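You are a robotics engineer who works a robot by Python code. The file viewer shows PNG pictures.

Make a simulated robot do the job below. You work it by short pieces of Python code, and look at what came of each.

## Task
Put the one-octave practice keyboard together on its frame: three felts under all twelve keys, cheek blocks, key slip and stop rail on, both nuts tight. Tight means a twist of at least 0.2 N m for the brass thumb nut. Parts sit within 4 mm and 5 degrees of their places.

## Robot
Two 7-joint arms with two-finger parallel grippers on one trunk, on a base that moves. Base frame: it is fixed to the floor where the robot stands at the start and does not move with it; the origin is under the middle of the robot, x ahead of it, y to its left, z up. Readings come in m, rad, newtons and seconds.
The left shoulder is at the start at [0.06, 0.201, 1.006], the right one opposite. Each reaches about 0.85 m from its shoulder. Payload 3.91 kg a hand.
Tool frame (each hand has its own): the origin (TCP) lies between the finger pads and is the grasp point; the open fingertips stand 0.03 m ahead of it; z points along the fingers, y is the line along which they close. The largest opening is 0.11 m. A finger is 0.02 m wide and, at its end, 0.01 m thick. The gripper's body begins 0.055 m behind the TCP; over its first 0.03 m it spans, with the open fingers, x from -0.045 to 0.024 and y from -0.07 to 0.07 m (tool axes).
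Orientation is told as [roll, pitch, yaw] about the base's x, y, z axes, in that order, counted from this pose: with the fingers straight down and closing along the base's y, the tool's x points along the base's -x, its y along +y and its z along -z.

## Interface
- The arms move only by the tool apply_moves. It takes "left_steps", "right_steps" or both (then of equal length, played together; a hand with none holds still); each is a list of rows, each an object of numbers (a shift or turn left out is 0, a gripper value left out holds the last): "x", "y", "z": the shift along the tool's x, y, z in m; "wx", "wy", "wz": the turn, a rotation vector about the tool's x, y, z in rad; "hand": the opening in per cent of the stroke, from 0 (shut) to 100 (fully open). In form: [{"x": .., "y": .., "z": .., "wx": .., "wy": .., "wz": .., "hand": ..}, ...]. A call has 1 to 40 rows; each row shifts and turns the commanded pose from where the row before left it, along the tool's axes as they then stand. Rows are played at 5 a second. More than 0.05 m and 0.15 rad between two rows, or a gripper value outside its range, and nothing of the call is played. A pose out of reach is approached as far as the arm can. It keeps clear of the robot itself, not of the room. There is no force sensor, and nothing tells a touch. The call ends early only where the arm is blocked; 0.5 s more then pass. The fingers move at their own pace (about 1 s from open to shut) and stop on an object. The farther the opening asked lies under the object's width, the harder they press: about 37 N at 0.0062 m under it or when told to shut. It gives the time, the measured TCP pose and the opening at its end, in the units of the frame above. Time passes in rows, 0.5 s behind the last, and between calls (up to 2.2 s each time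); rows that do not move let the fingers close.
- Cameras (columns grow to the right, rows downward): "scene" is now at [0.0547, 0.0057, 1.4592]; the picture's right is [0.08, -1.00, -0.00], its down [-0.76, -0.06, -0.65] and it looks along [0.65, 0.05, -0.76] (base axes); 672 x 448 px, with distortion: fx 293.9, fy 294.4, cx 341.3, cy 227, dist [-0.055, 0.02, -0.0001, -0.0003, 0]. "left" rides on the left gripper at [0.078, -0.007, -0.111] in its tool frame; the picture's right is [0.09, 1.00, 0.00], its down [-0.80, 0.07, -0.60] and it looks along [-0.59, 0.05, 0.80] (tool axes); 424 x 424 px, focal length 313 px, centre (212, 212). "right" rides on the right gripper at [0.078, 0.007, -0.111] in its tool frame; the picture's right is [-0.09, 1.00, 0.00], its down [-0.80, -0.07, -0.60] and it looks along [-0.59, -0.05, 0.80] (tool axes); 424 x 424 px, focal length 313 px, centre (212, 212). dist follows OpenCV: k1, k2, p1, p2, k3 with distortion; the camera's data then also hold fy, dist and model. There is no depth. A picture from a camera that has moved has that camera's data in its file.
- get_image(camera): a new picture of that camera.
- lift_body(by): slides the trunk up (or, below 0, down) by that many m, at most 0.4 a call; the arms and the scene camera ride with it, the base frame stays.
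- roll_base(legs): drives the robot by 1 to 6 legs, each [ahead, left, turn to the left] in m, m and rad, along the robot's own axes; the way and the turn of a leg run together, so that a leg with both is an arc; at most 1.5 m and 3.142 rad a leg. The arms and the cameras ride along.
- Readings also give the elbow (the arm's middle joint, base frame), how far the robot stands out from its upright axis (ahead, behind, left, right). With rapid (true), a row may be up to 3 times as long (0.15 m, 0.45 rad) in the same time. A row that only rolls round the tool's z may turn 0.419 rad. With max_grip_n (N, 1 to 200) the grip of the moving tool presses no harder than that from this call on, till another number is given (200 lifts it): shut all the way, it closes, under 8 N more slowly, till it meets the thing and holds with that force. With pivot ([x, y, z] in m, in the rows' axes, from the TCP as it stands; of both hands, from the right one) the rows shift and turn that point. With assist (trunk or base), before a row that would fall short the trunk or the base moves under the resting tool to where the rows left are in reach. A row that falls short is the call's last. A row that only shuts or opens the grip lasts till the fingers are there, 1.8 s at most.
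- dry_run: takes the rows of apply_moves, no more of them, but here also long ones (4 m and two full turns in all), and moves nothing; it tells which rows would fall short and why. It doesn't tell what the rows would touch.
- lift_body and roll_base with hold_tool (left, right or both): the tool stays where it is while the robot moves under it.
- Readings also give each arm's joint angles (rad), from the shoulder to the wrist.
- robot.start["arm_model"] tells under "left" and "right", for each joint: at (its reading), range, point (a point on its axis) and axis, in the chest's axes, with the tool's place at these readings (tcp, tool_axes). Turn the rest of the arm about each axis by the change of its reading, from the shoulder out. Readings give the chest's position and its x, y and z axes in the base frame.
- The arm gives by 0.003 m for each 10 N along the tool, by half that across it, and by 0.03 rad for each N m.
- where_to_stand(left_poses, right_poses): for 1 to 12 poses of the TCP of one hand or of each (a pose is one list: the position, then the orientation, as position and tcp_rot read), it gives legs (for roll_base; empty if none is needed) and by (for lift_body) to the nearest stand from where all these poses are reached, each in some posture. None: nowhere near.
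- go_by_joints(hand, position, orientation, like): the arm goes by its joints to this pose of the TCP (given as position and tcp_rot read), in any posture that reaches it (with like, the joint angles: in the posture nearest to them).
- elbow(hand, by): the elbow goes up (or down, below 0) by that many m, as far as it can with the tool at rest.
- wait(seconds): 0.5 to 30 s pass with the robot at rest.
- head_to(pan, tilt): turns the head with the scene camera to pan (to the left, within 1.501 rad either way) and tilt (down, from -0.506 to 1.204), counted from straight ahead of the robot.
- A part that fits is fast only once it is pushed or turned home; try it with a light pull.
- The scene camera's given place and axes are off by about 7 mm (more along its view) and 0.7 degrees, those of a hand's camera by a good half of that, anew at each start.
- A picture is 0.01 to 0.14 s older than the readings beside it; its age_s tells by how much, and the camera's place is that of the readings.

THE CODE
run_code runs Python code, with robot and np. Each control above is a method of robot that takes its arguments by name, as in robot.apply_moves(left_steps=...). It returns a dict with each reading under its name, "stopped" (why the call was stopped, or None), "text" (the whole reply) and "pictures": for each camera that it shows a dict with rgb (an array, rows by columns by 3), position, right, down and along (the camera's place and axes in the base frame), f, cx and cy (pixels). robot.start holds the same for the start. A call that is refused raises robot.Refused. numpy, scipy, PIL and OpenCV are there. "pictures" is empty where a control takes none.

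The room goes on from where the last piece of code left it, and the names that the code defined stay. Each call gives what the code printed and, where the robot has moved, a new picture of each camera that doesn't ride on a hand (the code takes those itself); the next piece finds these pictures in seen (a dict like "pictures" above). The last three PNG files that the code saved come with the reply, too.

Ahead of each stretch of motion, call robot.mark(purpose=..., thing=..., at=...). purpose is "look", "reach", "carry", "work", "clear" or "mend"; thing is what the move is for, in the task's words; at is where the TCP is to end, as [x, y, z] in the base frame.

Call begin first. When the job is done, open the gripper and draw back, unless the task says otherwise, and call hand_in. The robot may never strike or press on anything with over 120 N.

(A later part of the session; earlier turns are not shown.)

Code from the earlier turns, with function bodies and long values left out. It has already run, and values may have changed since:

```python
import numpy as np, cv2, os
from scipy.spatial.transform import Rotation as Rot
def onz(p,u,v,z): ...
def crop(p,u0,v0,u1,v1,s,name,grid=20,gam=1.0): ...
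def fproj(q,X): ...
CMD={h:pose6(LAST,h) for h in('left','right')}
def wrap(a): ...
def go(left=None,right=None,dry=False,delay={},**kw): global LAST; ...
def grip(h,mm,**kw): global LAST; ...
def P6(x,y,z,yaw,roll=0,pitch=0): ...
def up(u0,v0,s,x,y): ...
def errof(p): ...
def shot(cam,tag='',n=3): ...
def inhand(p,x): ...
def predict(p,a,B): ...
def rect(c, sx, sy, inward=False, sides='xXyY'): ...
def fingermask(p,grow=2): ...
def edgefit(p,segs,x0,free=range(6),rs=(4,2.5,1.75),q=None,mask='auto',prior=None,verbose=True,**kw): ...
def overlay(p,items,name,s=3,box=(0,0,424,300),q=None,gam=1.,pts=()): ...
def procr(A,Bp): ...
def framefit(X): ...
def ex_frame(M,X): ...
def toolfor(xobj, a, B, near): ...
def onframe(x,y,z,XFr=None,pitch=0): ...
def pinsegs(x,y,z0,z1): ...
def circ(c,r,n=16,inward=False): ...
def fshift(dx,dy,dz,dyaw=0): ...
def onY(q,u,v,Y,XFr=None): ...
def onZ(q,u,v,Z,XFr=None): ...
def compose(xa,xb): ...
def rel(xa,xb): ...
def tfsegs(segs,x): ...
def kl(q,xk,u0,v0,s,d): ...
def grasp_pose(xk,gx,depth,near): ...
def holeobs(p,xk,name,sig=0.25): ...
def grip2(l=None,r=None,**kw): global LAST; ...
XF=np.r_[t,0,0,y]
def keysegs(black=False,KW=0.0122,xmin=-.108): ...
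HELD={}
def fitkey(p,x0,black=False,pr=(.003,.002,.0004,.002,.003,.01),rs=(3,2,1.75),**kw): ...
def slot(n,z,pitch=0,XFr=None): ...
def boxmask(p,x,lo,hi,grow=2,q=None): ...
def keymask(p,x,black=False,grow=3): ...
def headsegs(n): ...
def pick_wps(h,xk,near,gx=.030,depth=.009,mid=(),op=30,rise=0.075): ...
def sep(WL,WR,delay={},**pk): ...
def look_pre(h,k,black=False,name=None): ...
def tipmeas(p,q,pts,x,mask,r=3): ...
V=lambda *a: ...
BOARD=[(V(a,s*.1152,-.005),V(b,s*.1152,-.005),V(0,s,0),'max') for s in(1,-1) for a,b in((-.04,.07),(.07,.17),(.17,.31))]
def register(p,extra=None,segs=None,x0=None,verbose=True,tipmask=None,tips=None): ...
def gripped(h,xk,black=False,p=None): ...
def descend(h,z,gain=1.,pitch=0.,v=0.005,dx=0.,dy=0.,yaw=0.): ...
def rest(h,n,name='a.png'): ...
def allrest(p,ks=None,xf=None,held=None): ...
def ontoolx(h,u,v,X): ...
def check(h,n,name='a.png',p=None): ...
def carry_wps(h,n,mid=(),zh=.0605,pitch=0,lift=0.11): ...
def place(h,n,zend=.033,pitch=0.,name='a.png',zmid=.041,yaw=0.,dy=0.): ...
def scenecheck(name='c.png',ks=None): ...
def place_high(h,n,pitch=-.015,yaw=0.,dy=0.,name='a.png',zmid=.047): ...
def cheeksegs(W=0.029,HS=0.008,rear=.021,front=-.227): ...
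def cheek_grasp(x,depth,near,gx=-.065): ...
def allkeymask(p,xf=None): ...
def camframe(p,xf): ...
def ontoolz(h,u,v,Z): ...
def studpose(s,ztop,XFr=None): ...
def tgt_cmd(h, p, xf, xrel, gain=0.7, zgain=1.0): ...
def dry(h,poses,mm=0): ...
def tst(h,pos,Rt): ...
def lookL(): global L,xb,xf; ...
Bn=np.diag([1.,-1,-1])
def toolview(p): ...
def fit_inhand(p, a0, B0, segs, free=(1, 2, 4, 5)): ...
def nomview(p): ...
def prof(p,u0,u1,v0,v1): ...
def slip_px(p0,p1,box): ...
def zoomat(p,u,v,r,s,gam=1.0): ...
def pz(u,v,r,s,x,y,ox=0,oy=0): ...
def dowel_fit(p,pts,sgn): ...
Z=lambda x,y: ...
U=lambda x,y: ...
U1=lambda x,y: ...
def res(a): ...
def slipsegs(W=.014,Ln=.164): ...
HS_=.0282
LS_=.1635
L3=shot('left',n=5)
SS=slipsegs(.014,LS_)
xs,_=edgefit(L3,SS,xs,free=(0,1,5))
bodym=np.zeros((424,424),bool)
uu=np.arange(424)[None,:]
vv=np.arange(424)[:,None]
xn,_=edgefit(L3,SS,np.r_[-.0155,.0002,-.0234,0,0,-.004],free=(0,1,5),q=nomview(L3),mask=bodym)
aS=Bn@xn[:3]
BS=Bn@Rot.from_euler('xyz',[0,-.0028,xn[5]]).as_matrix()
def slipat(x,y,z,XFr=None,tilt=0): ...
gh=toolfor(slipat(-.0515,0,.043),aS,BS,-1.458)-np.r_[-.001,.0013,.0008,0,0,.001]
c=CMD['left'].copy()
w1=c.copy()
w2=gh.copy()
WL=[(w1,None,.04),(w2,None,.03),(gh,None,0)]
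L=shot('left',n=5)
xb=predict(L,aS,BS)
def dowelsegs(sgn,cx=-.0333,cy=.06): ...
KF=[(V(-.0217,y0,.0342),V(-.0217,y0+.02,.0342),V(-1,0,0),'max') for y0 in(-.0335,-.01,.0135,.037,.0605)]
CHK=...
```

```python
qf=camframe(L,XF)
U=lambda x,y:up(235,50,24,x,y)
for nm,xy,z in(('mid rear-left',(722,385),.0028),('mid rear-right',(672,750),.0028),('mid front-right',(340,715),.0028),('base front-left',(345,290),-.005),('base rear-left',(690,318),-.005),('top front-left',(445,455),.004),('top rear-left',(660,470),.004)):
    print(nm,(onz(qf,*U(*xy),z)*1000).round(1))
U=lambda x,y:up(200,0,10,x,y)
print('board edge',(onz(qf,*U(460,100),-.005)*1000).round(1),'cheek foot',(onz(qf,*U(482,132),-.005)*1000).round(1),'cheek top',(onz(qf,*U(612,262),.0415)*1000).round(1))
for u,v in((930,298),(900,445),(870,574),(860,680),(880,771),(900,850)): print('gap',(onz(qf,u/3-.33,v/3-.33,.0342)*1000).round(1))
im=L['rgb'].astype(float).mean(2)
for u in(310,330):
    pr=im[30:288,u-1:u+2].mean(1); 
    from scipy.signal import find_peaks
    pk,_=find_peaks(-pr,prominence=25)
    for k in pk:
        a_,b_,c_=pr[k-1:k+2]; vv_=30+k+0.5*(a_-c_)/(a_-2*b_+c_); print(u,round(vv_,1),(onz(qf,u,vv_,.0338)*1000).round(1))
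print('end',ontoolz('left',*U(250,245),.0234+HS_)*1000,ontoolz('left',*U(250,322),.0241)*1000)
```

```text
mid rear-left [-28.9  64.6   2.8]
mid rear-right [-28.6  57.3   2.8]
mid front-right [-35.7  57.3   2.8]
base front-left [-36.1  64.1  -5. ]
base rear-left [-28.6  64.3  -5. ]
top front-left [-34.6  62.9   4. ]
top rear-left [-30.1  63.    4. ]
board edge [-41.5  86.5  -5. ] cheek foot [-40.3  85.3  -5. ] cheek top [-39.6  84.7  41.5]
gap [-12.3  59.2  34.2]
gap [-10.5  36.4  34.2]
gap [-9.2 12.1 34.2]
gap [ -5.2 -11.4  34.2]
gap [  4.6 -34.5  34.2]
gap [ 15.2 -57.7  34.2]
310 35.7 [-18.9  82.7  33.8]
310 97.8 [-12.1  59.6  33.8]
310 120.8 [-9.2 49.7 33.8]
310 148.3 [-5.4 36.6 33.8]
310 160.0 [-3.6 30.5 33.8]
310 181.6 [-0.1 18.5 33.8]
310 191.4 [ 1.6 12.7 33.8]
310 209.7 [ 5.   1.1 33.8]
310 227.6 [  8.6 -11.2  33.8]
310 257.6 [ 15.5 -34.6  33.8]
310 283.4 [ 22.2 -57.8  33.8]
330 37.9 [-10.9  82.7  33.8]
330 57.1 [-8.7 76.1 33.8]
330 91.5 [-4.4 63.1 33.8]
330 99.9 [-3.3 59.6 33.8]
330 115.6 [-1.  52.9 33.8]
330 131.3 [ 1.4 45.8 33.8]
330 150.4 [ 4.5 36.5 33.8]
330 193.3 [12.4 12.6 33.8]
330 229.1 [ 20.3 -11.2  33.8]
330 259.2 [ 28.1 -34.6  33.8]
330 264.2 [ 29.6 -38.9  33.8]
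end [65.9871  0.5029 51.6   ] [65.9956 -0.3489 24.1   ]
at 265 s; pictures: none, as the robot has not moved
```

```python
from scipy import ndimage as ndi
def letters(p,guess,xfr=None):
    q=camframe(p,XF if xfr is None else xfr); im=p['rgb'].astype(float); sat=(im.max(2)-im.min(2))/(im.max(2)+1); out={}; fm=fingermask(p,1)
    for k,X in guess.items():
        ring=fproj(q,X+.0095*np.c_[np.cos(np.arange(24)*np.pi/12),np.sin(np.arange(24)*np.pi/12),np.zeros(24)])
        m=np.zeros((424,424),np.uint8); cv2.fillConvexPoly(m,np.round(ring).astype(np.int32),1); m=m>0
        if ring.min()<0 or ring.max()>423 or (m&fm).sum()>0.08*m.sum(): continue
        s_=sat*m; thr=(np.percentile(sat[m],85)+np.percentile(sat[m],10))/2
        lb,n=ndi.label(s_>thr); b=ndi.binary_fill_holes(lb==1+np.argmax(np.bincount(lb.ravel())[1:]))
        v_,u_=np.nonzero(b); Pw=np.array([onz(q,u,v,.0342) for u,v in zip(u_,v_)]); w=((Pw-q['position'])@q['along'])**3
        out[k]=(Pw*w[:,None]).sum(0)/w.sum()
    return out
G0={k:np.r_[-.003,y,.0342] for k,y in(('C',.0712),('D',.048),('E',.0245),('F',.001),('G',-.023))}
LET=letters(L,G0); LET=letters(L,LET); print({k:(v*1000).round(2) for k,v in LET.items()})
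aS=np.r_[-.0159,.00025,.0234]; BS=Bn@Rot.from_euler('xyz',[0,-.0015,0]).as_matrix(); HELD['left']={'a':aS,'B':BS}
TS=np.r_[-.03235,.00085]
print(rel(XF,predict(L,aS,BS))*1000)
g,d=tgt_cmd('left',L,XF,[TS[0],TS[1],.0405,0,0,np.pi/2],gain=1); print(d*1000)
g[3:5]=L['cmd'][3:5]+0.6*d[3:5]
go(left=[(g,None,0)],v=0.008,acc=.004)
Lp=L; L=shot('left',n=5)
def slipstate(p,keys='CDE'):
    l=letters(p,{k:LET[k] for k in keys}); d=np.mean([l[k]-LET[k] for k in l],0); print({k:((l[k]-LET[k])*1000).round(2) for k in l})
    xf=compose(XF,np.r_[d[0],d[1],0,0,0,0]); r=rel(xf,predict(p,aS,BS)); r[:2]-=TS; r[5]-=np.pi/2; print('slip error',r*1000,'track',errof(p)*1000); return xf,r
xf,r=slipstate(L)
crop(L,0,0,424,300,3,'c.png',gam=0.8)
```

```text
{'C': array([-3.23, 70.97, 34.2 ]), 'D': array([-3.95, 48.04, 34.2 ]), 'E': array([-3.86, 24.24, 34.2 ]), 'F': array([-3.63,  0.35, 34.2 ])}
[ -50.9846   -0.4402   42.0111    1.0275    4.8274 1579.882 ]
[18.5044  3.2835 -1.4341  1.0275  4.8274 -9.0872]
left t 266.2 at [ 0.6266 -0.1704  0.8822 -0.001   0.001  -1.448 ] err mm/mrad [-1.   1.4  0.2 -1.6  0.9 11.6] grip 0.013 J [-0.489, 1.016, 0.232, 1.772, -0.752, 0.74, -0.154] chest z 1.1063
{'C': array([ 0.04, -0.67,  0.  ]), 'D': array([ 0.07, -0.48, -0.  ]), 'E': array([-0.  , -0.48, -0.  ])}
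slip error [ 0.3797  0.1997 40.8228  1.1689 -3.1629  9.1983] track [-0.5934  0.9433  0.1272 -1.7615  1.5663 10.7623]
at 266 s; pictures: scene, c.png
```

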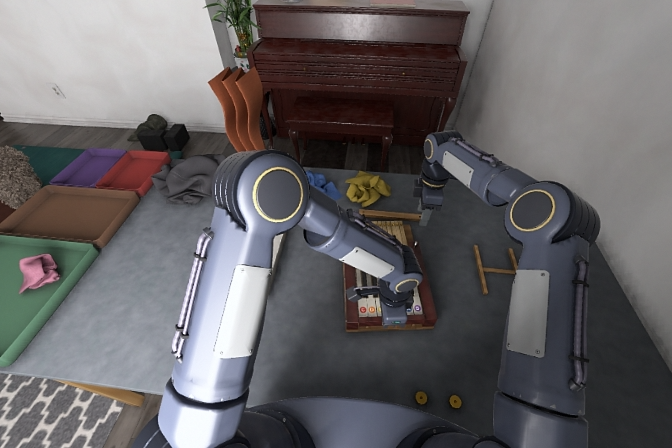

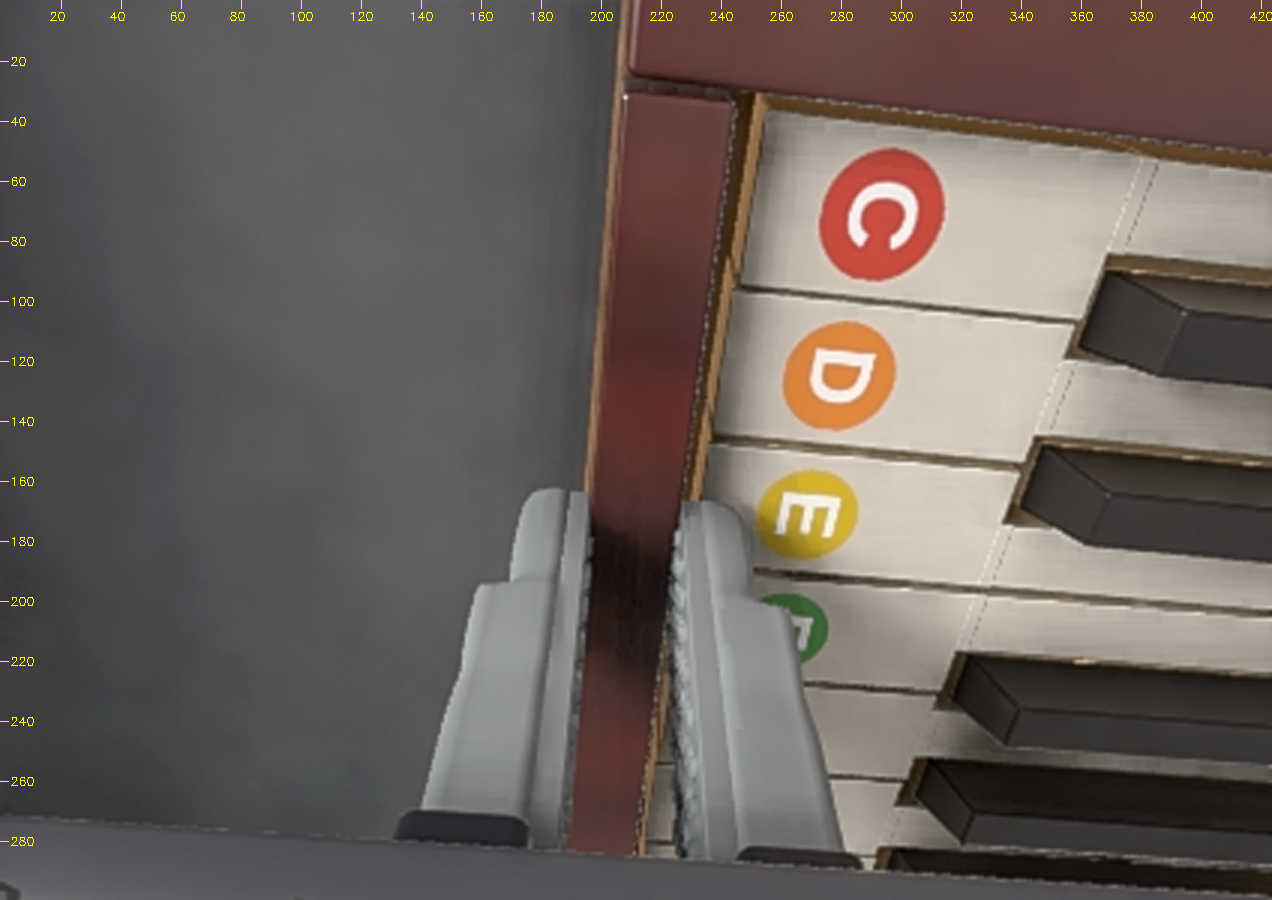

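```python
def boardedge(p,xf):
    q=camframe(p,xf); im=p['rgb'].astype(float); rb=im[:,:,0]-im[:,:,2]; P_=[]
    for v in range(2,156,3):
        X0=fproj(q,np.array([[-.0425,y,-.005] for y in np.linspace(.1,0,30)])); u0=np.interp(v,X0[:,1],X0[:,0]); us=np.arange(int(u0)-5,int(u0)+4)
        pr=im[v-1:v+2,us,0].mean(0); gr=np.diff(pr); k=gr.argmax()
        if 0<k<len(gr)-1:
            a_,b_,c_=gr[k-1:k+2]; P_.append(onz(q,us[k]+.5+0.5*(a_-c_)/(a_-2*b_+c_),v,-.005))
    P_=np.array(P_); c=np.polyfit(P_[:,1],P_[:,0],1); r=P_[:,0]-np.polyval(c,P_[:,1]); k=np.abs(r)<2*r.std(); c=np.polyfit(P_[k,1],P_[k,0],1)
    print('edge x at y=60:',round(np.polyval(c,.06)*1000,2),'frame yaw corr mrad',round(-c[0]*1000,1),'rms',round(r[k].std()*1000,2),P_[[0,-1],1]); return c
boardedge(L,xf)
crop(L,185,0,265,80,14,'c.png',grid=10,gam=0.6)
```

```text
Traceback (most recent call last):
  File "code134", line 10, in <module>
    boardedge(L,xf)
    ~~~~~~~~~^^^^^^
  File "code134", line 8, in boardedge
    P_=np.array(P_); c=np.polyfit(P_[:,1],P_[:,0],1); r=P_[:,0]-np.polyval(c,P_[:,1]); k=np.abs(r)<2*r.std(); c=np.polyfit(P_[k,1],P_[k,0],1)
                                                                                                                ~~~~~~~~~~^^^^^^^^^^^^^^^^^^^
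TypeError: expected non-empty vector for x
at 266 s; pictures: none, as the robot has not moved
```

```python
im=L['rgb'].astype(float)
for v in(5,20,50,80,110,140,155):
    u0=int(round(205-v*0.072)); print(v,u0-4,np.round(im[v-1:v+2,u0-4:u0+8,0].mean(0)).astype(int),np.round((im[v-1:v+2,u0-4:u0+8,0]-im[v-1:v+2,u0-4:u0+8,2]).mean(0)).astype(int))
crop(L,170,0,260,170,7,'c.png',grid=10,gam=0.6)
```

```text
5 201 [ 50  52  55  56  54  68 118 116  90  77 127 123] [ 1  1  2  3  9 24 39 44 41 39 37 36]
20 200 [ 52  53  54  56  54  79 138 127  98  86 119  98] [ 0  1  1  4 13 30 47 53 49 44 38 36]
50 197 [ 53  54  57  57  57  60  98 126 109  84  99  77] [ 1  1  1  2  5 18 37 49 50 45 41 40]
80 195 [ 56  56  57  57  57  64 107 113 104  81  80  70] [ 0  0  0  1  6 21 41 49 48 44 43 42]
110 193 [ 58  60  63  64  63  76 118 109  84  72  63  59] [ 0  1  1  2  8 24 43 49 43 38 36 35]
140 191 [ 54  53  55  56  58  85 133 119  92  78  72  74] [-1 -1 -1  2 13 34 53 57 51 46 45 45]
155 190 [ 55  55  59  59  66 109 118 107  72  66  62  65] [ 0  0  1  6 20 40 53 52 43 37 37 37]
at 266 s; pictures: c.png
```

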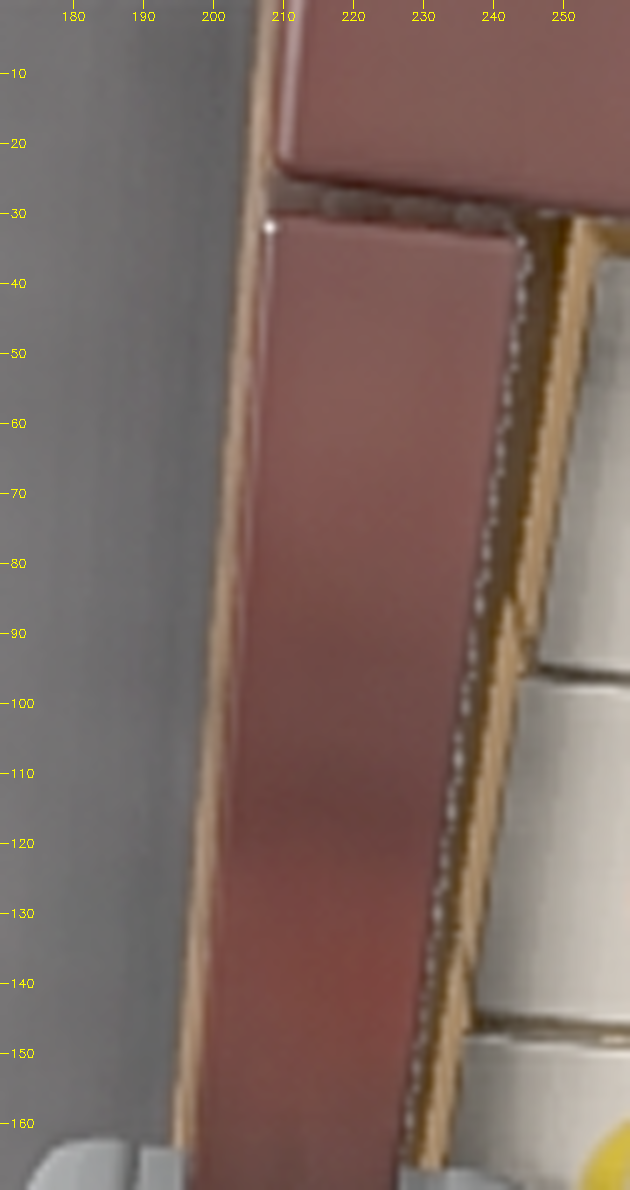

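```python
def boardedge(p,xf):
    q=camframe(p,xf); im=p['rgb'].astype(float); P_=[]
    X0=fproj(q,np.array([[-.0425,y,-.005] for y in np.linspace(.1,0,30)]))
    for v in range(2,156,2):
        u0=int(np.interp(v,X0[:,1],X0[:,0])); us=np.arange(u0-6,u0+5); pr=im[v-1:v+2,us,0].mean(0); bg=np.median(pr[:4]); thr=bg+28
        k=np.argmax(pr>thr)
        if k>0: P_.append(onz(q,us[k-1]+(thr-pr[k-1])/(pr[k]-pr[k-1]),v,-.005))
    P_=np.array(P_); c=np.polyfit(P_[:,1],P_[:,0],1); r=P_[:,0]-np.polyval(c,P_[:,1]); k=np.abs(r)<2*r.std(); c=np.polyfit(P_[k,1],P_[k,0],1)
    print('edge x at y=60:',round(np.polyval(c,.06)*1000,2),'frame yaw corr mrad',round(-c[0]*1000,1),'rms',round(r[k].std()*1000,2),len(P_)); return c
boardedge(L,xf)
```

```text
edge x at y=60: -41.4 frame yaw corr mrad -1.3 rms 0.06 77
at 266 s; pictures: none, as the robot has not moved
```

```python
g=CMD['left']+fshift(-.0004,-.0001,-.0065,-.009)
g1=g.copy(); g1[2]+=.004
go(left=[(g1,None,.001),(g,None,0)],v=0.003,acc=.002)
L=shot('left',n=5); xf,r=slipstate(L,'CD'); boardedge(L,xf)
crop(L,0,0,424,300,3,'c.png',gam=0.8)
```

```text
left t 267.3 at [ 0.6285 -0.1711  0.8759 -0.002   0.003  -1.458 ] err mm/mrad [ 1.3  0.8  0.4 -2.6  2.9 10.6] grip 0.013 J [-0.487, 1.031, 0.225, 1.766, -0.761, 0.73, -0.159] chest z 1.1063
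{'C': array([ 0.77, -1.19,  0.  ]), 'D': array([ 0.84, -1.05,  0.  ])}
slip error [ 1.0418  0.3224 34.1241  1.8971 -5.0274  0.5461] track [ 1.4263  0.7724 -0.0419 -2.4897  3.4309 11.1113]
edge x at y=60: -41.26 frame yaw corr mrad -1.6 rms 0.06 77
at 267 s; pictures: scene, c.png
```

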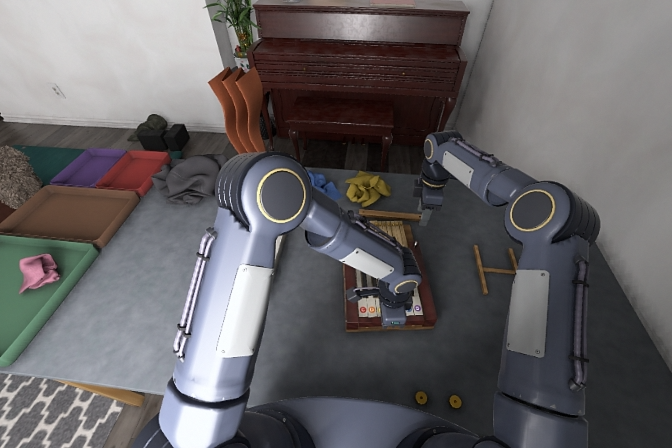

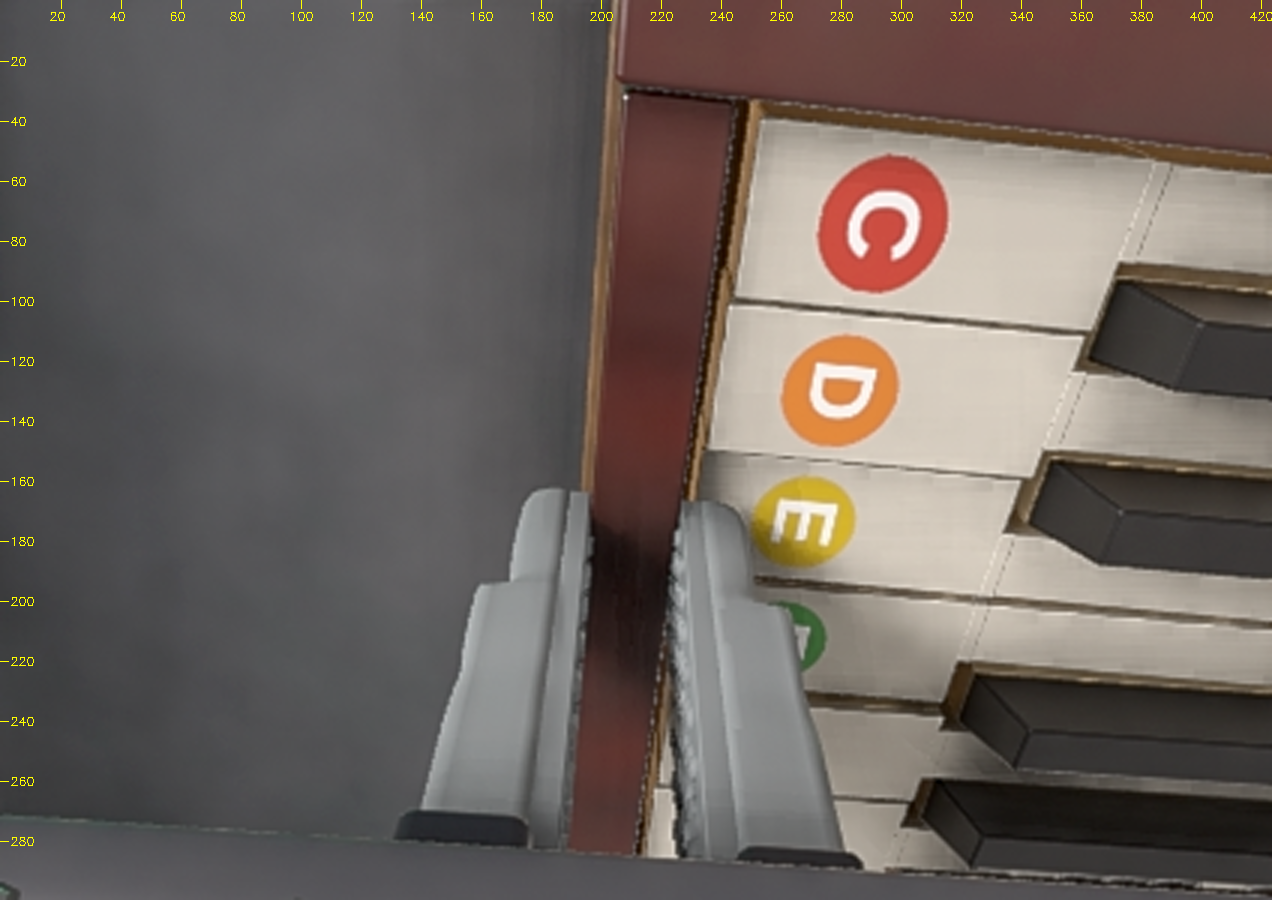

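```python
g=CMD['left']+fshift(-.0011,-.0003,-.0008,-.001)
go(left=[(g,None,0)],v=0.003,acc=.003)
L=shot('left',n=5); xf,r=slipstate(L,'CD'); boardedge(L,xf)
```

```text
left t 267.8 at [ 0.6261 -0.1702  0.876   0.      0.004  -1.465 ] err mm/mrad [-0.   2.1  1.3 -0.6  3.9  4.6] grip 0.013 J [-0.487, 1.033, 0.227, 1.77, -0.763, 0.728, -0.164] chest z 1.1063
{'C': array([-0.21, -1.02, -0.  ]), 'D': array([-0.22, -1.05,  0.  ])}
slip error [-0.1244  1.1411 34.6906  1.2892 -5.7733 -7.6607] track [ 0.3278  1.8455  1.3363 -1.8819  4.1768  3.9035]
edge x at y=60: -41.65 frame yaw corr mrad -2.9 rms 0.06 77
at 268 s; pictures: scene
```

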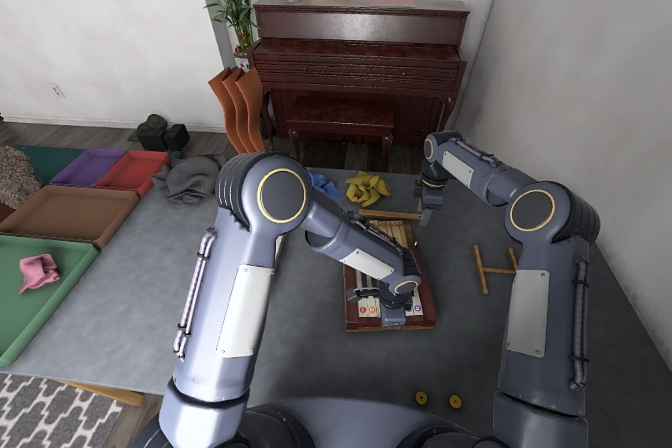

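```python
g=CMD['left']+fshift(0,-.0008,-.002,.001)
go(left=[(g,None,0)],v=0.002,acc=.002)
L=shot('left',n=5); xf,r=slipstate(L,'CD'); boardedge(L,xf)
crop(L,170,0,330,170,7,'c.png',grid=10,gam=0.6)
```

```text
left t 268.4 at [ 0.6264 -0.1718  0.8738  0.      0.004  -1.465 ] err mm/mrad [ 0.2  1.3  1.1 -0.6  3.9  3.6] grip 0.013 J [-0.489, 1.038, 0.225, 1.768, -0.764, 0.724, -0.161] chest z 1.1063
{'C': array([ 0.63, -1.29,  0.  ]), 'D': array([ 0.68, -1.3 ,  0.  ])}
slip error [-0.8919  0.4384 32.7617  2.3856 -6.0003 -8.0735] track [ 0.4807  1.6968  1.4112 -2.9782  4.4038  2.4924]
edge x at y=60: -41.66 frame yaw corr mrad -1.3 rms 0.06 77
at 268 s; pictures: scene, c.png
```

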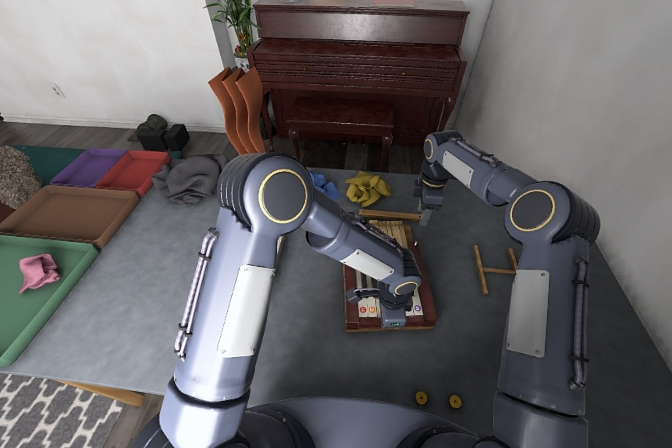

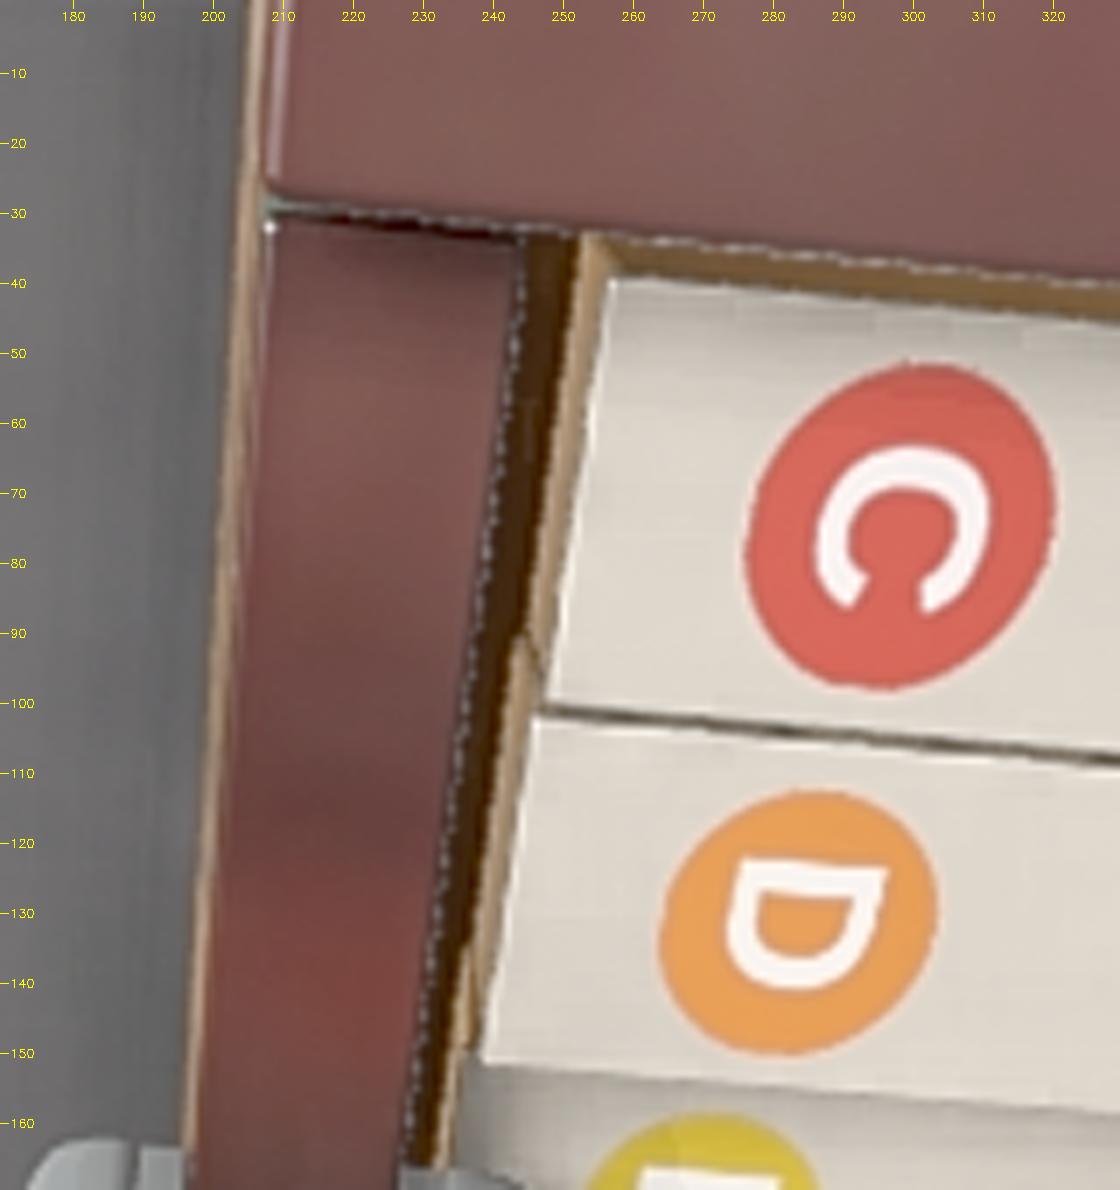

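```python
g=CMD['left']+fshift(.0006,-.0003,0,.008)
go(left=[(g,None,0)],v=0.003,acc=.003)
L=shot('left',n=5); xf,r=slipstate(L,'CD'); boardedge(L,xf)
```

```text
left t 268.9 at [ 0.6286 -0.1728  0.8739  0.005   0.003  -1.458 ] err mm/mrad [1.8 0.6 1.2 4.4 2.9 2.6] grip 0.013 J [-0.496, 1.038, 0.218, 1.768, -0.768, 0.721, -0.148] chest z 1.1063
{'C': array([ 0.52, -1.68, -0.  ]), 'D': array([ 0.72, -1.66, -0.  ])}
slip error [ 0.4531 -0.9033 32.1936 -4.4097 -5.0579  0.2504] track [1.052  0.3541 0.8263 3.8171 3.4614 2.8061]
edge x at y=60: -41.24 frame yaw corr mrad 6.6 rms 0.07 77
at 269 s; pictures: scene
```

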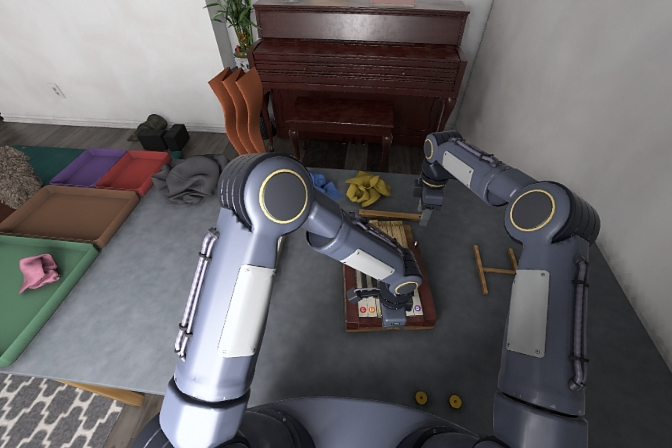

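```python
g=CMD['left']+fshift(0,.0005,-.0042,0)
go(left=[(g,None,0)],v=0.0015,acc=.0015)
L=shot('left',n=5); xf,r=slipstate(L,'CD'); boardedge(L,xf)
overlay(L,[(SS,predict(L,aS,BS))],'o.png',s=3,box=(0,0,424,300),gam=.8)
crop(L,170,0,330,170,7,'c.png',grid=10,gam=0.6)
```

```text
left t 269.9 at [ 0.6267 -0.1723  0.8692  0.005   0.003  -1.458 ] err mm/mrad [-0.1  0.6  0.7  4.4  2.9  2.6] grip 0.013 J [-0.497, 1.047, 0.211, 1.768, -0.773, 0.71, -0.143] chest z 1.1063
{'C': array([ 0.24, -1.01,  0.  ]), 'D': array([ 0.27, -1.01, -0.  ])}
slip error [-0.2363  0.0114 28.1951 -5.6824 -4.6185 -0.3095] track [-0.1373  1.3151  1.0205  5.0898  3.022   2.2442]
edge x at y=60: -41.56 frame yaw corr mrad -1.8 rms 0.07 77
at 270 s; pictures: scene, o.png, c.png
```

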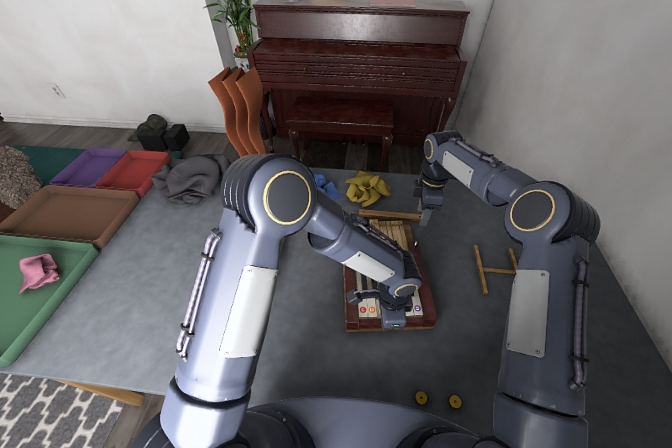

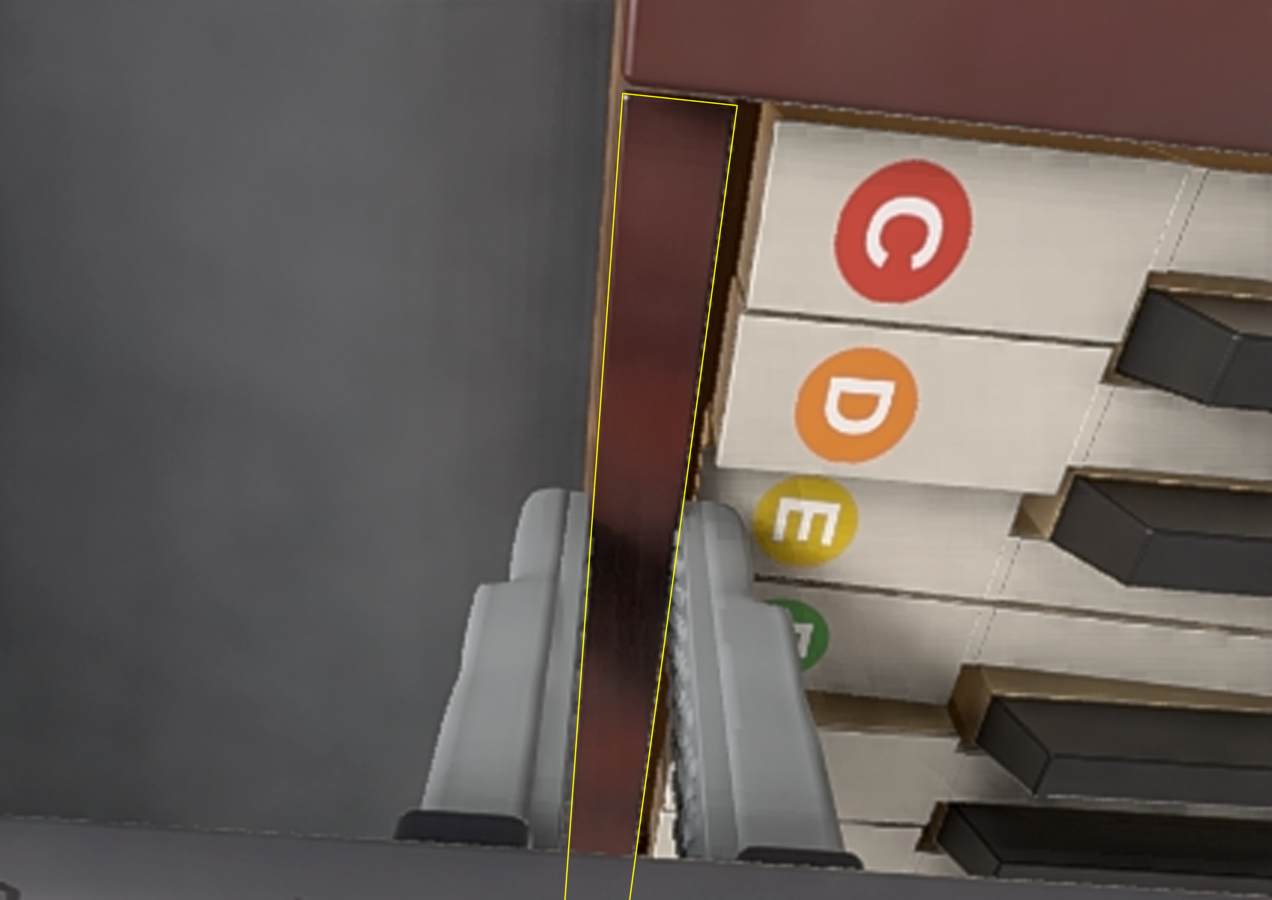

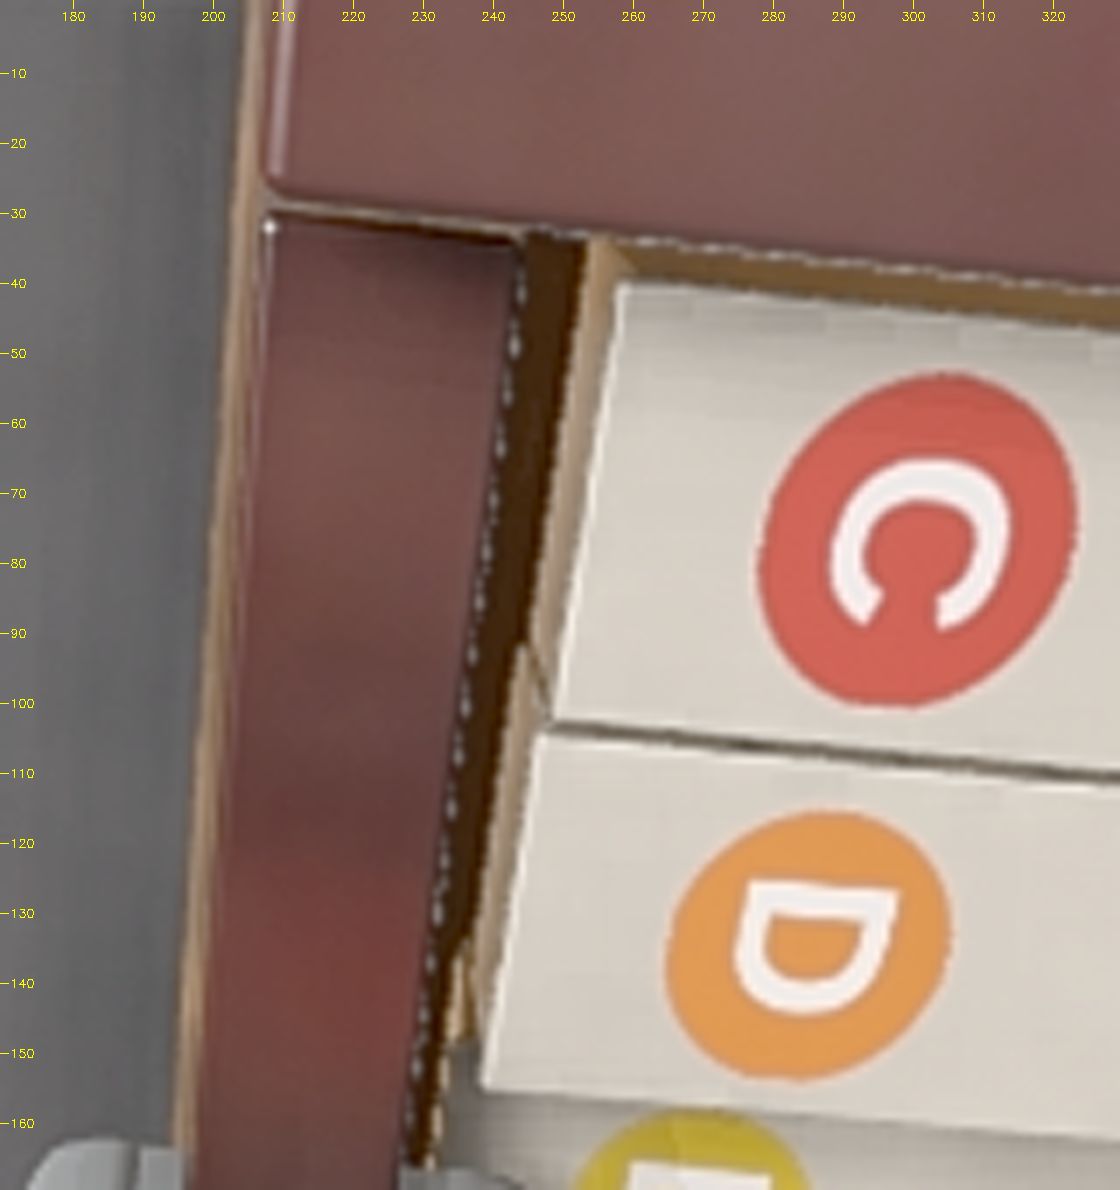

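```python
robot.mark(purpose='clear',thing='key slip',at=[0.6267,-0.1723,0.869])
grip('left',18)
Lh=L; L=shot('left',n=5); xf,r=slipstate(L,'CD')
crop(L,0,0,424,300,3,'o.png',gam=.8)
crop(L,170,0,330,170,7,'c.png',grid=10,gam=0.6)
```

```text
left t 270.7 at [ 0.6256 -0.1711  0.8685  0.005   0.003  -1.458 ] err mm/mrad [-1.2  1.8  0.   4.4  2.9  2.6] grip 0.0177 J [-0.496, 1.047, 0.213, 1.768, -0.773, 0.712, -0.145] chest z 1.1064
{'C': array([-0.38, -0.93,  0.  ]), 'D': array([-0.37, -0.89,  0.  ])}
slip error [ 0.3159  0.6411 27.7972 -4.7085 -5.5791 -0.4985] track [-0.2719  2.0069  0.6381  4.1158  3.9826  2.0567]
at 271 s; pictures: scene, o.png, c.png
```

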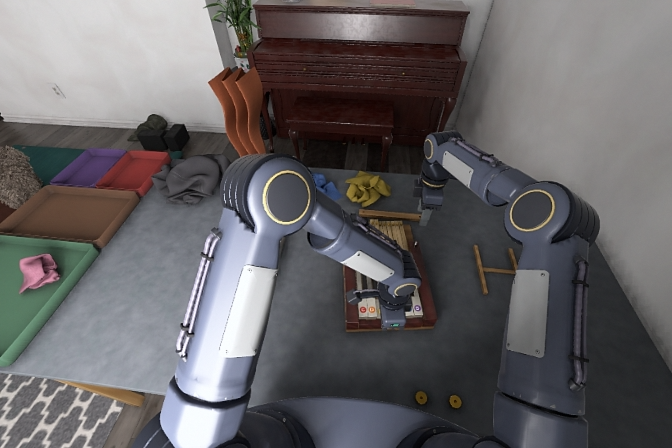

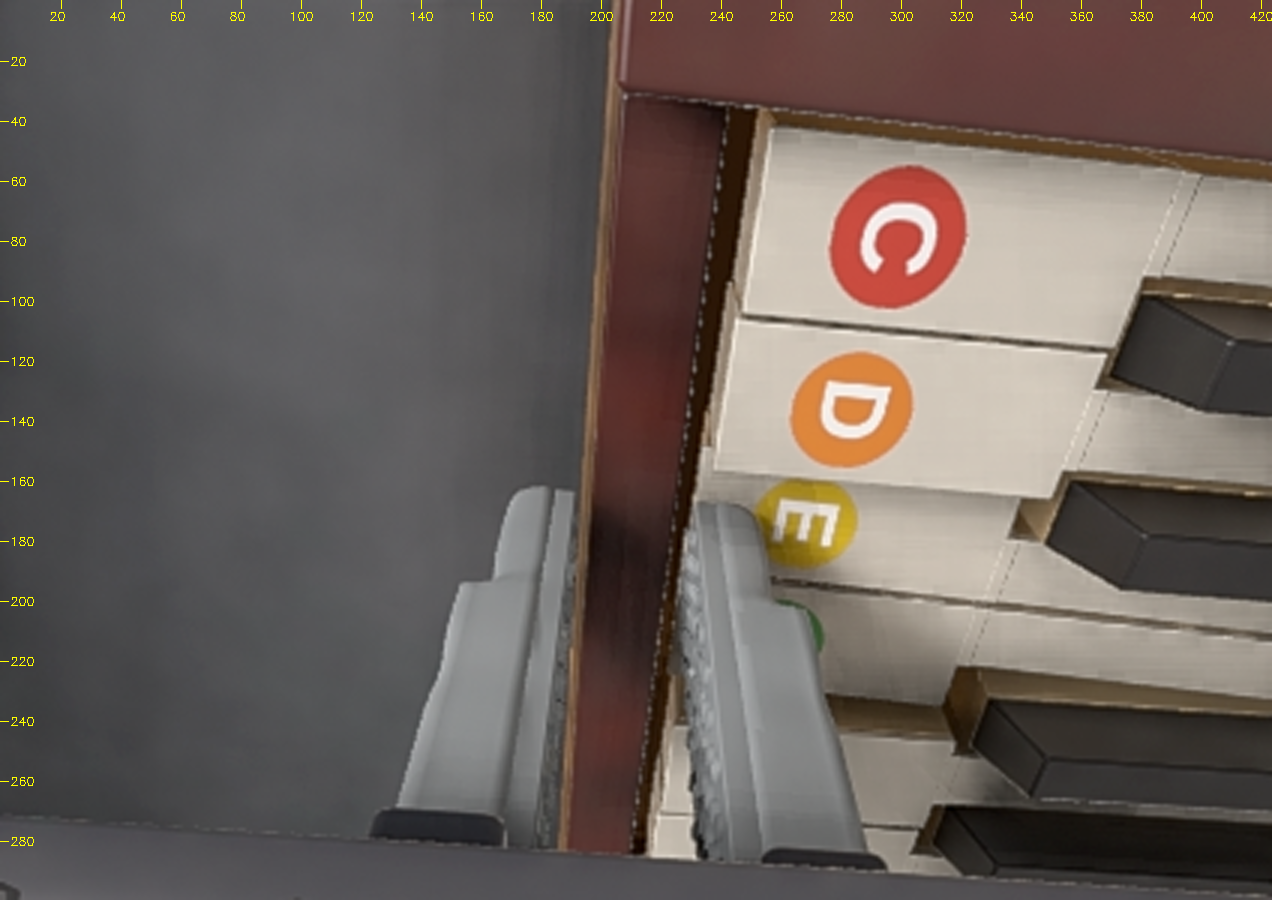

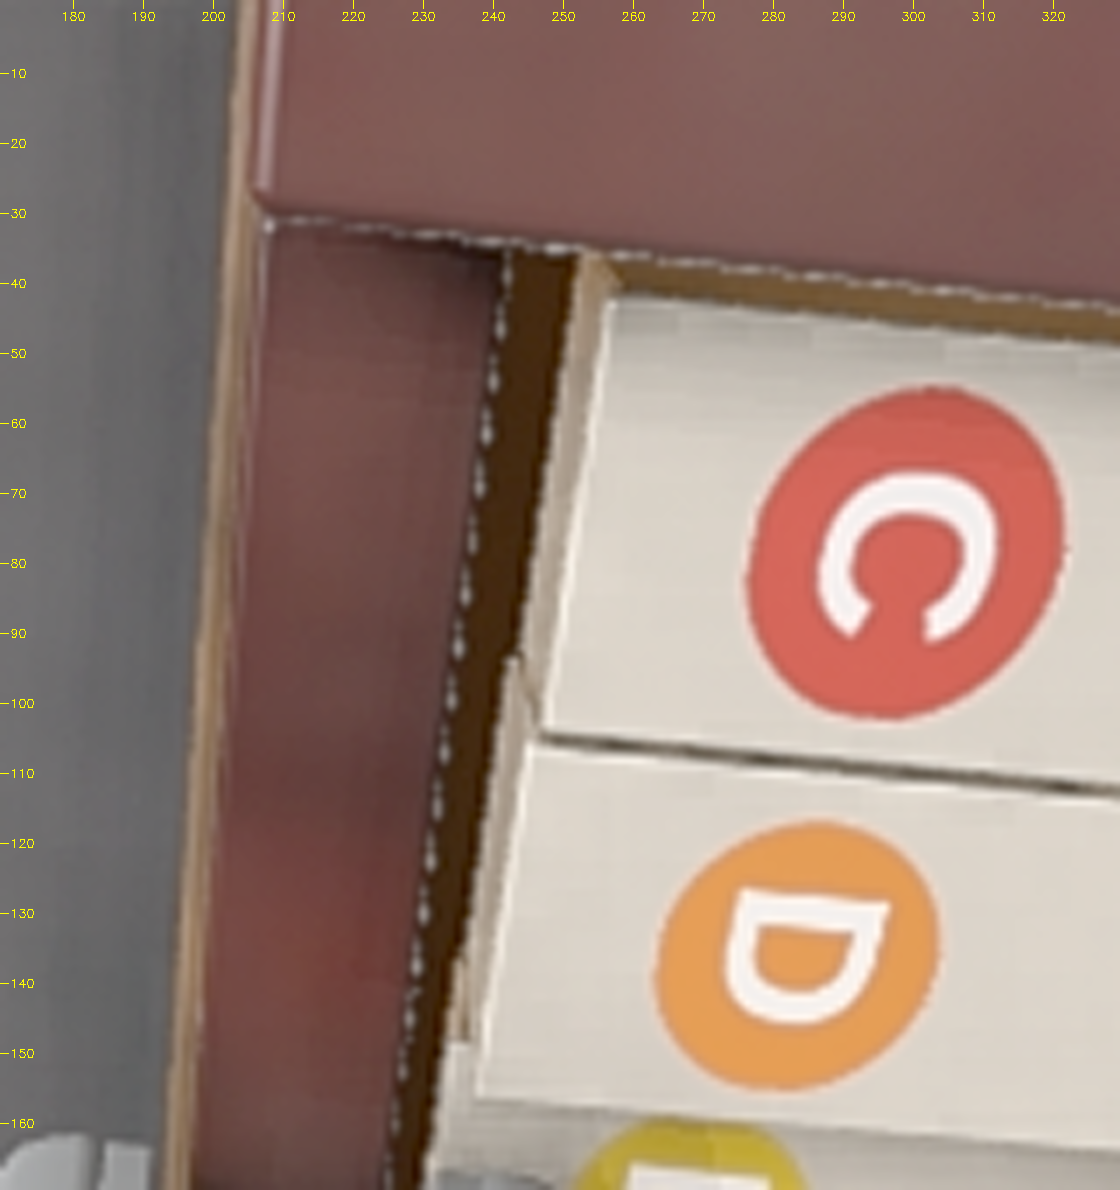

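```python
def lines(p,vs):
    im=p['rgb'].astype(float); out=[]
    for v in vs:
        pr=im[v-6:v+7]; 
        # shear-compensated profiles
        def pk(u0,sl):
            us=np.arange(-4,4.01,.1); acc=np.mean([np.interp(u0+us+sl*(j-6),np.arange(424),pr[j,:,2]) for j in range(13)],0); return u0+us[acc.argmax()]
        out.append((pk(207.3-(v-44)*.075,-.075),pk(242.5-(v-44)*.133,-.133)))
    return np.array(out)
vs=[45,58,71,84]
A_=lines(Lh,vs); B_=lines(L,vs); print(A_,B_); ra=(A_[:,1]-A_[:,0])/(B_[:,1]-B_[:,0]); print(ra,(ra-1)*134.4)
```

```text
[[203.225 243.467]
 [202.25  238.838]
 [201.275 237.209]
 [200.3   235.48 ]] [[206.625 241.167]
 [202.25  239.338]
 [201.275 237.609]
 [200.3   235.88 ]]
[1.165  0.9865 0.989  0.9888] [22.1782 -1.8119 -1.4796 -1.511 ]
at 271 s; pictures: none, as the robot has not moved
```

```python
def shear(p,u0,sl,v0,v1,ch=2):
    us=np.arange(-3,3.01,.25); im=p['rgb'].astype(float)
    return us+u0,np.mean([np.interp(u0+us+sl*(v-44),np.arange(424),im[v,:,ch]) for v in range(v0,v1)],0)
for p in(Lh,L):
    for u0,sl in((207,-.075),(242,-.133)):
        us,pr=shear(p,u0,sl,44,100); print(np.round(pr).astype(int))
        m=(us>206) if u0<220 else us>0; k=np.argmax(np.where(m,pr,0)); a_,b_,c_=pr[k-2],pr[k],pr[k+2]; print('peak',us[k]+.5*.5*(a_-c_)/(a_-2*b_+c_))
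```

```text
[51 47 45 44 44 43 42 39 36 35 37 39 42 42 40 37 34 31 30 29 29 29 29 30 30]
peak 207.19017818102319
[30 30 30 30 31 31 31 32 31 31 29 27 24 22 21 22 25 27 28 25 19 13  9  6  5]
peak 240.678875880882
[42 43 44 44 43 41 38 37 37 39 41 41 40 37 33 31 29 29 29 29 30 30 30 30 30]
peak 206.66234179227882
[25 24 22 20 19 19 23 28 33 35 32 24 17 11  8  6  4  3  2  3  3  3  3  3  3]
peak 241.19958352218458
at 271 s; pictures: none, as the robot has not moved
```

```python
n1=np.r_[0.466,-0.255]; n2=np.r_[0.464,-0.331]
sL=studpose('L',.09)[:3]; sR=studpose('R',.09)[:3]
P=lambda x,y,z,yaw:[float(x),float(y),float(z),0.,0.,float(wrap(yaw))]
def ws(**k):
    r=robot.where_to_stand(**k); print(r['text'][:200].replace('\n',' | '))
ws(right_poses=[P(1.024,-.242,.835,1.535),P(1.024,-.242,.93,1.535)])
for yaw in(3.1,1.57,0,-1.57):
    print('yaw',yaw)
    ws(right_poses=[P(*n2,.831,yaw),P(*n2,.92,yaw)])
    ws(right_poses=[P(*n1,.831,yaw),P(*n1,.92,yaw)])
    ws(left_poses=[P(*n1,.831,yaw),P(*n1,.92,yaw)])
print([j['range'] for j in robot.start['arm_model']['right']['joints']] if 'joints' in robot.start['arm_model']['right'] else robot.start['arm_model']['right'])
```

```text
legs: [[0.225, 0.3, 0.0], [0.0, 0.0, 0.262]] | by: 0.0
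yaw 3.1
legs: [[-0.075, 0.0, 0.0]] | by: 0.0
legs: [[-0.075, 0.0, 0.0]] | by: 0.0
legs: [[-0.075, 0.0, 0.0]] | by: 0.0
yaw 1.57
legs: [[-0.075, 0.0, 0.0]] | by: 0.0
legs: [[-0.075, 0.0, 0.0]] | by: 0.0
legs: [[-0.075, 0.0, 0.0]] | by: 0.0
yaw 0
legs: [[-0.075, 0.0, 0.0]] | by: 0.0
legs: [[-0.075, 0.0, 0.0]] | by: 0.0
legs: [[-0.075, 0.0, 0.0]] | by: 0.0
yaw -1.57
legs: [[-0.075, 0.0, 0.0]] | by: 0.0
legs: [[-0.075, 0.0, 0.0]] | by: 0.0
legs: [[-0.075, 0.0, 0.0]] | by: 0.0
{'at': [-0.23335, -0.08779, -0.16493, 1.80415, -0.36582, 1.45718, 0.11711], 'range': [[-2.25147, 2.25147], [-1.46608, 2.05949], [-2.56563, 2.56563], [0.03491, 2.6529], [-2.86234, 2.86234], [-2.00713, 2.00713], [-3.00197, 3.00197]], 'point': [[0.0588, -0.1457, -0.1508], [0.0586, -0.2007, 0.0004], [0.0499, -0.2372, 0.0946], [0.0294, -0.3224, 0.3144], [0.1279, -0.3108, 0.3032], [0.3373, -0.2862, 0.2795], [0.3374, -0.2862, 0.2095]], 'axis': [[0.0013, 0.3423, -0.9396], [-0.2317, 0.9141, 0.3327], [-0.0866, -0.36, 0.9289], [-0.0694, 0.9323, 0.3549], [0.9869, 0.1161, -0.1119], [-0.1169, 0.9931, -0.0006], [0.0016, -0.0004, -1.0]], 'slides': [False, False, False, False, False, False, False], 'tcp': [0.3376, -0.2863, 0.0745], 'tool_axes': [[-1.0, -0.0001, -0.0016], [-0.0001, 1.0, -0.0004], [0.0016, -0.0004, -1.0]]}
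at 271 s; pictures: scene
```

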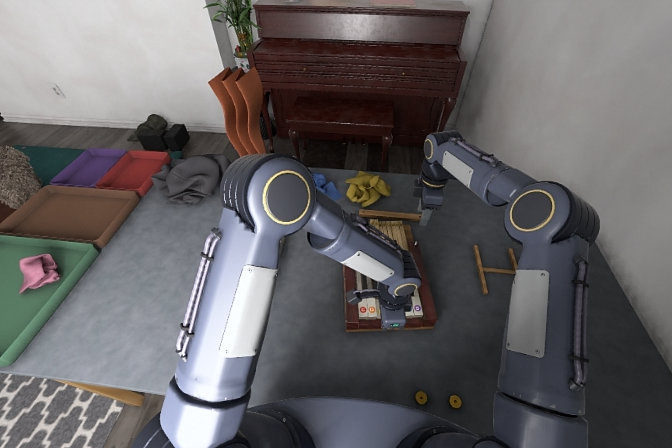

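```python
for nm,n in(('n1',n1),('n2',n2)):
  for yaw in(3.1,1.57):
    for dx in(0.0,.025,.04,.055):
        x=n[0]+dx
        r=dry('right',[P6(0.75,-.33,.95,(1.535+yaw)/2),P6(x+.08,n[1],.93,yaw),P6(x,n[1],.88,yaw),P6(x,n[1],.831,yaw)],45)
        print(nm,yaw,dx,r['text'][:150])
```

```text
n1 3.1 0.0 right hand would fall short: row 4 (row 4: the arm would meet the robot's body; short by 0.05 m and 0.0 rad; the last pose is in reach with the trunk 
n1 3.1 0.025 right hand would fall short: row 2 (row 2: the arm would meet the other arm; short by 0.023 m and 0.087 rad; another posture of the arm reaches the la
n1 3.1 0.04 right hand would fall short: row 2, 3 (row 2: the arm would meet the other arm; short by 0.027 m and 0.122 rad; another posture of the arm reaches the
n1 3.1 0.055 right hand would fall short: row 2, 3 (row 2: the arm would meet the other arm; short by 0.034 m and 0.157 rad; another posture of the arm reaches the
n1 1.57 0.0 right hand would fall short: row 3, 4 (row 3: the arm would meet the robot's body; short by 0.015 m and 0.0 rad; the last pose is in reach with the tr
n1 1.57 0.025 right hand would fall short: row 3, 4 (row 3: the arm would meet the robot's body; short by 0.006 m and 0.0 rad; the last pose is in reach with the tr
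n1 1.57 0.04 every row is in reach
n1 1.57 0.055 every row is in reach
n2 3.1 0.0 right hand would fall short: row 3, 4 (row 3: joint 4 at its end (1 is at the shoulder); short by 0.005 m and 0.0 rad; the last pose is in reach with 
n2 3.1 0.025 every row is in reach
n2 3.1 0.04 every row is in reach
n2 3.1 0.055 every row is in reach
n2 1.57 0.0 right hand would fall short: row 3, 4 (row 3: the arm would meet the robot's body; short by 0.016 m and 0.0 rad; the last pose is in reach with the tr
n2 1.57 0.025 right hand would fall short: row 3, 4 (row 3: the arm would meet the robot's body; short by 0.007 m and 0.0 rad; the last pose is in reach with the tr
n2 1.57 0.04 every row is in reach
n2 1.57 0.055 every row is in reach
at 271 s; pictures: scene
```

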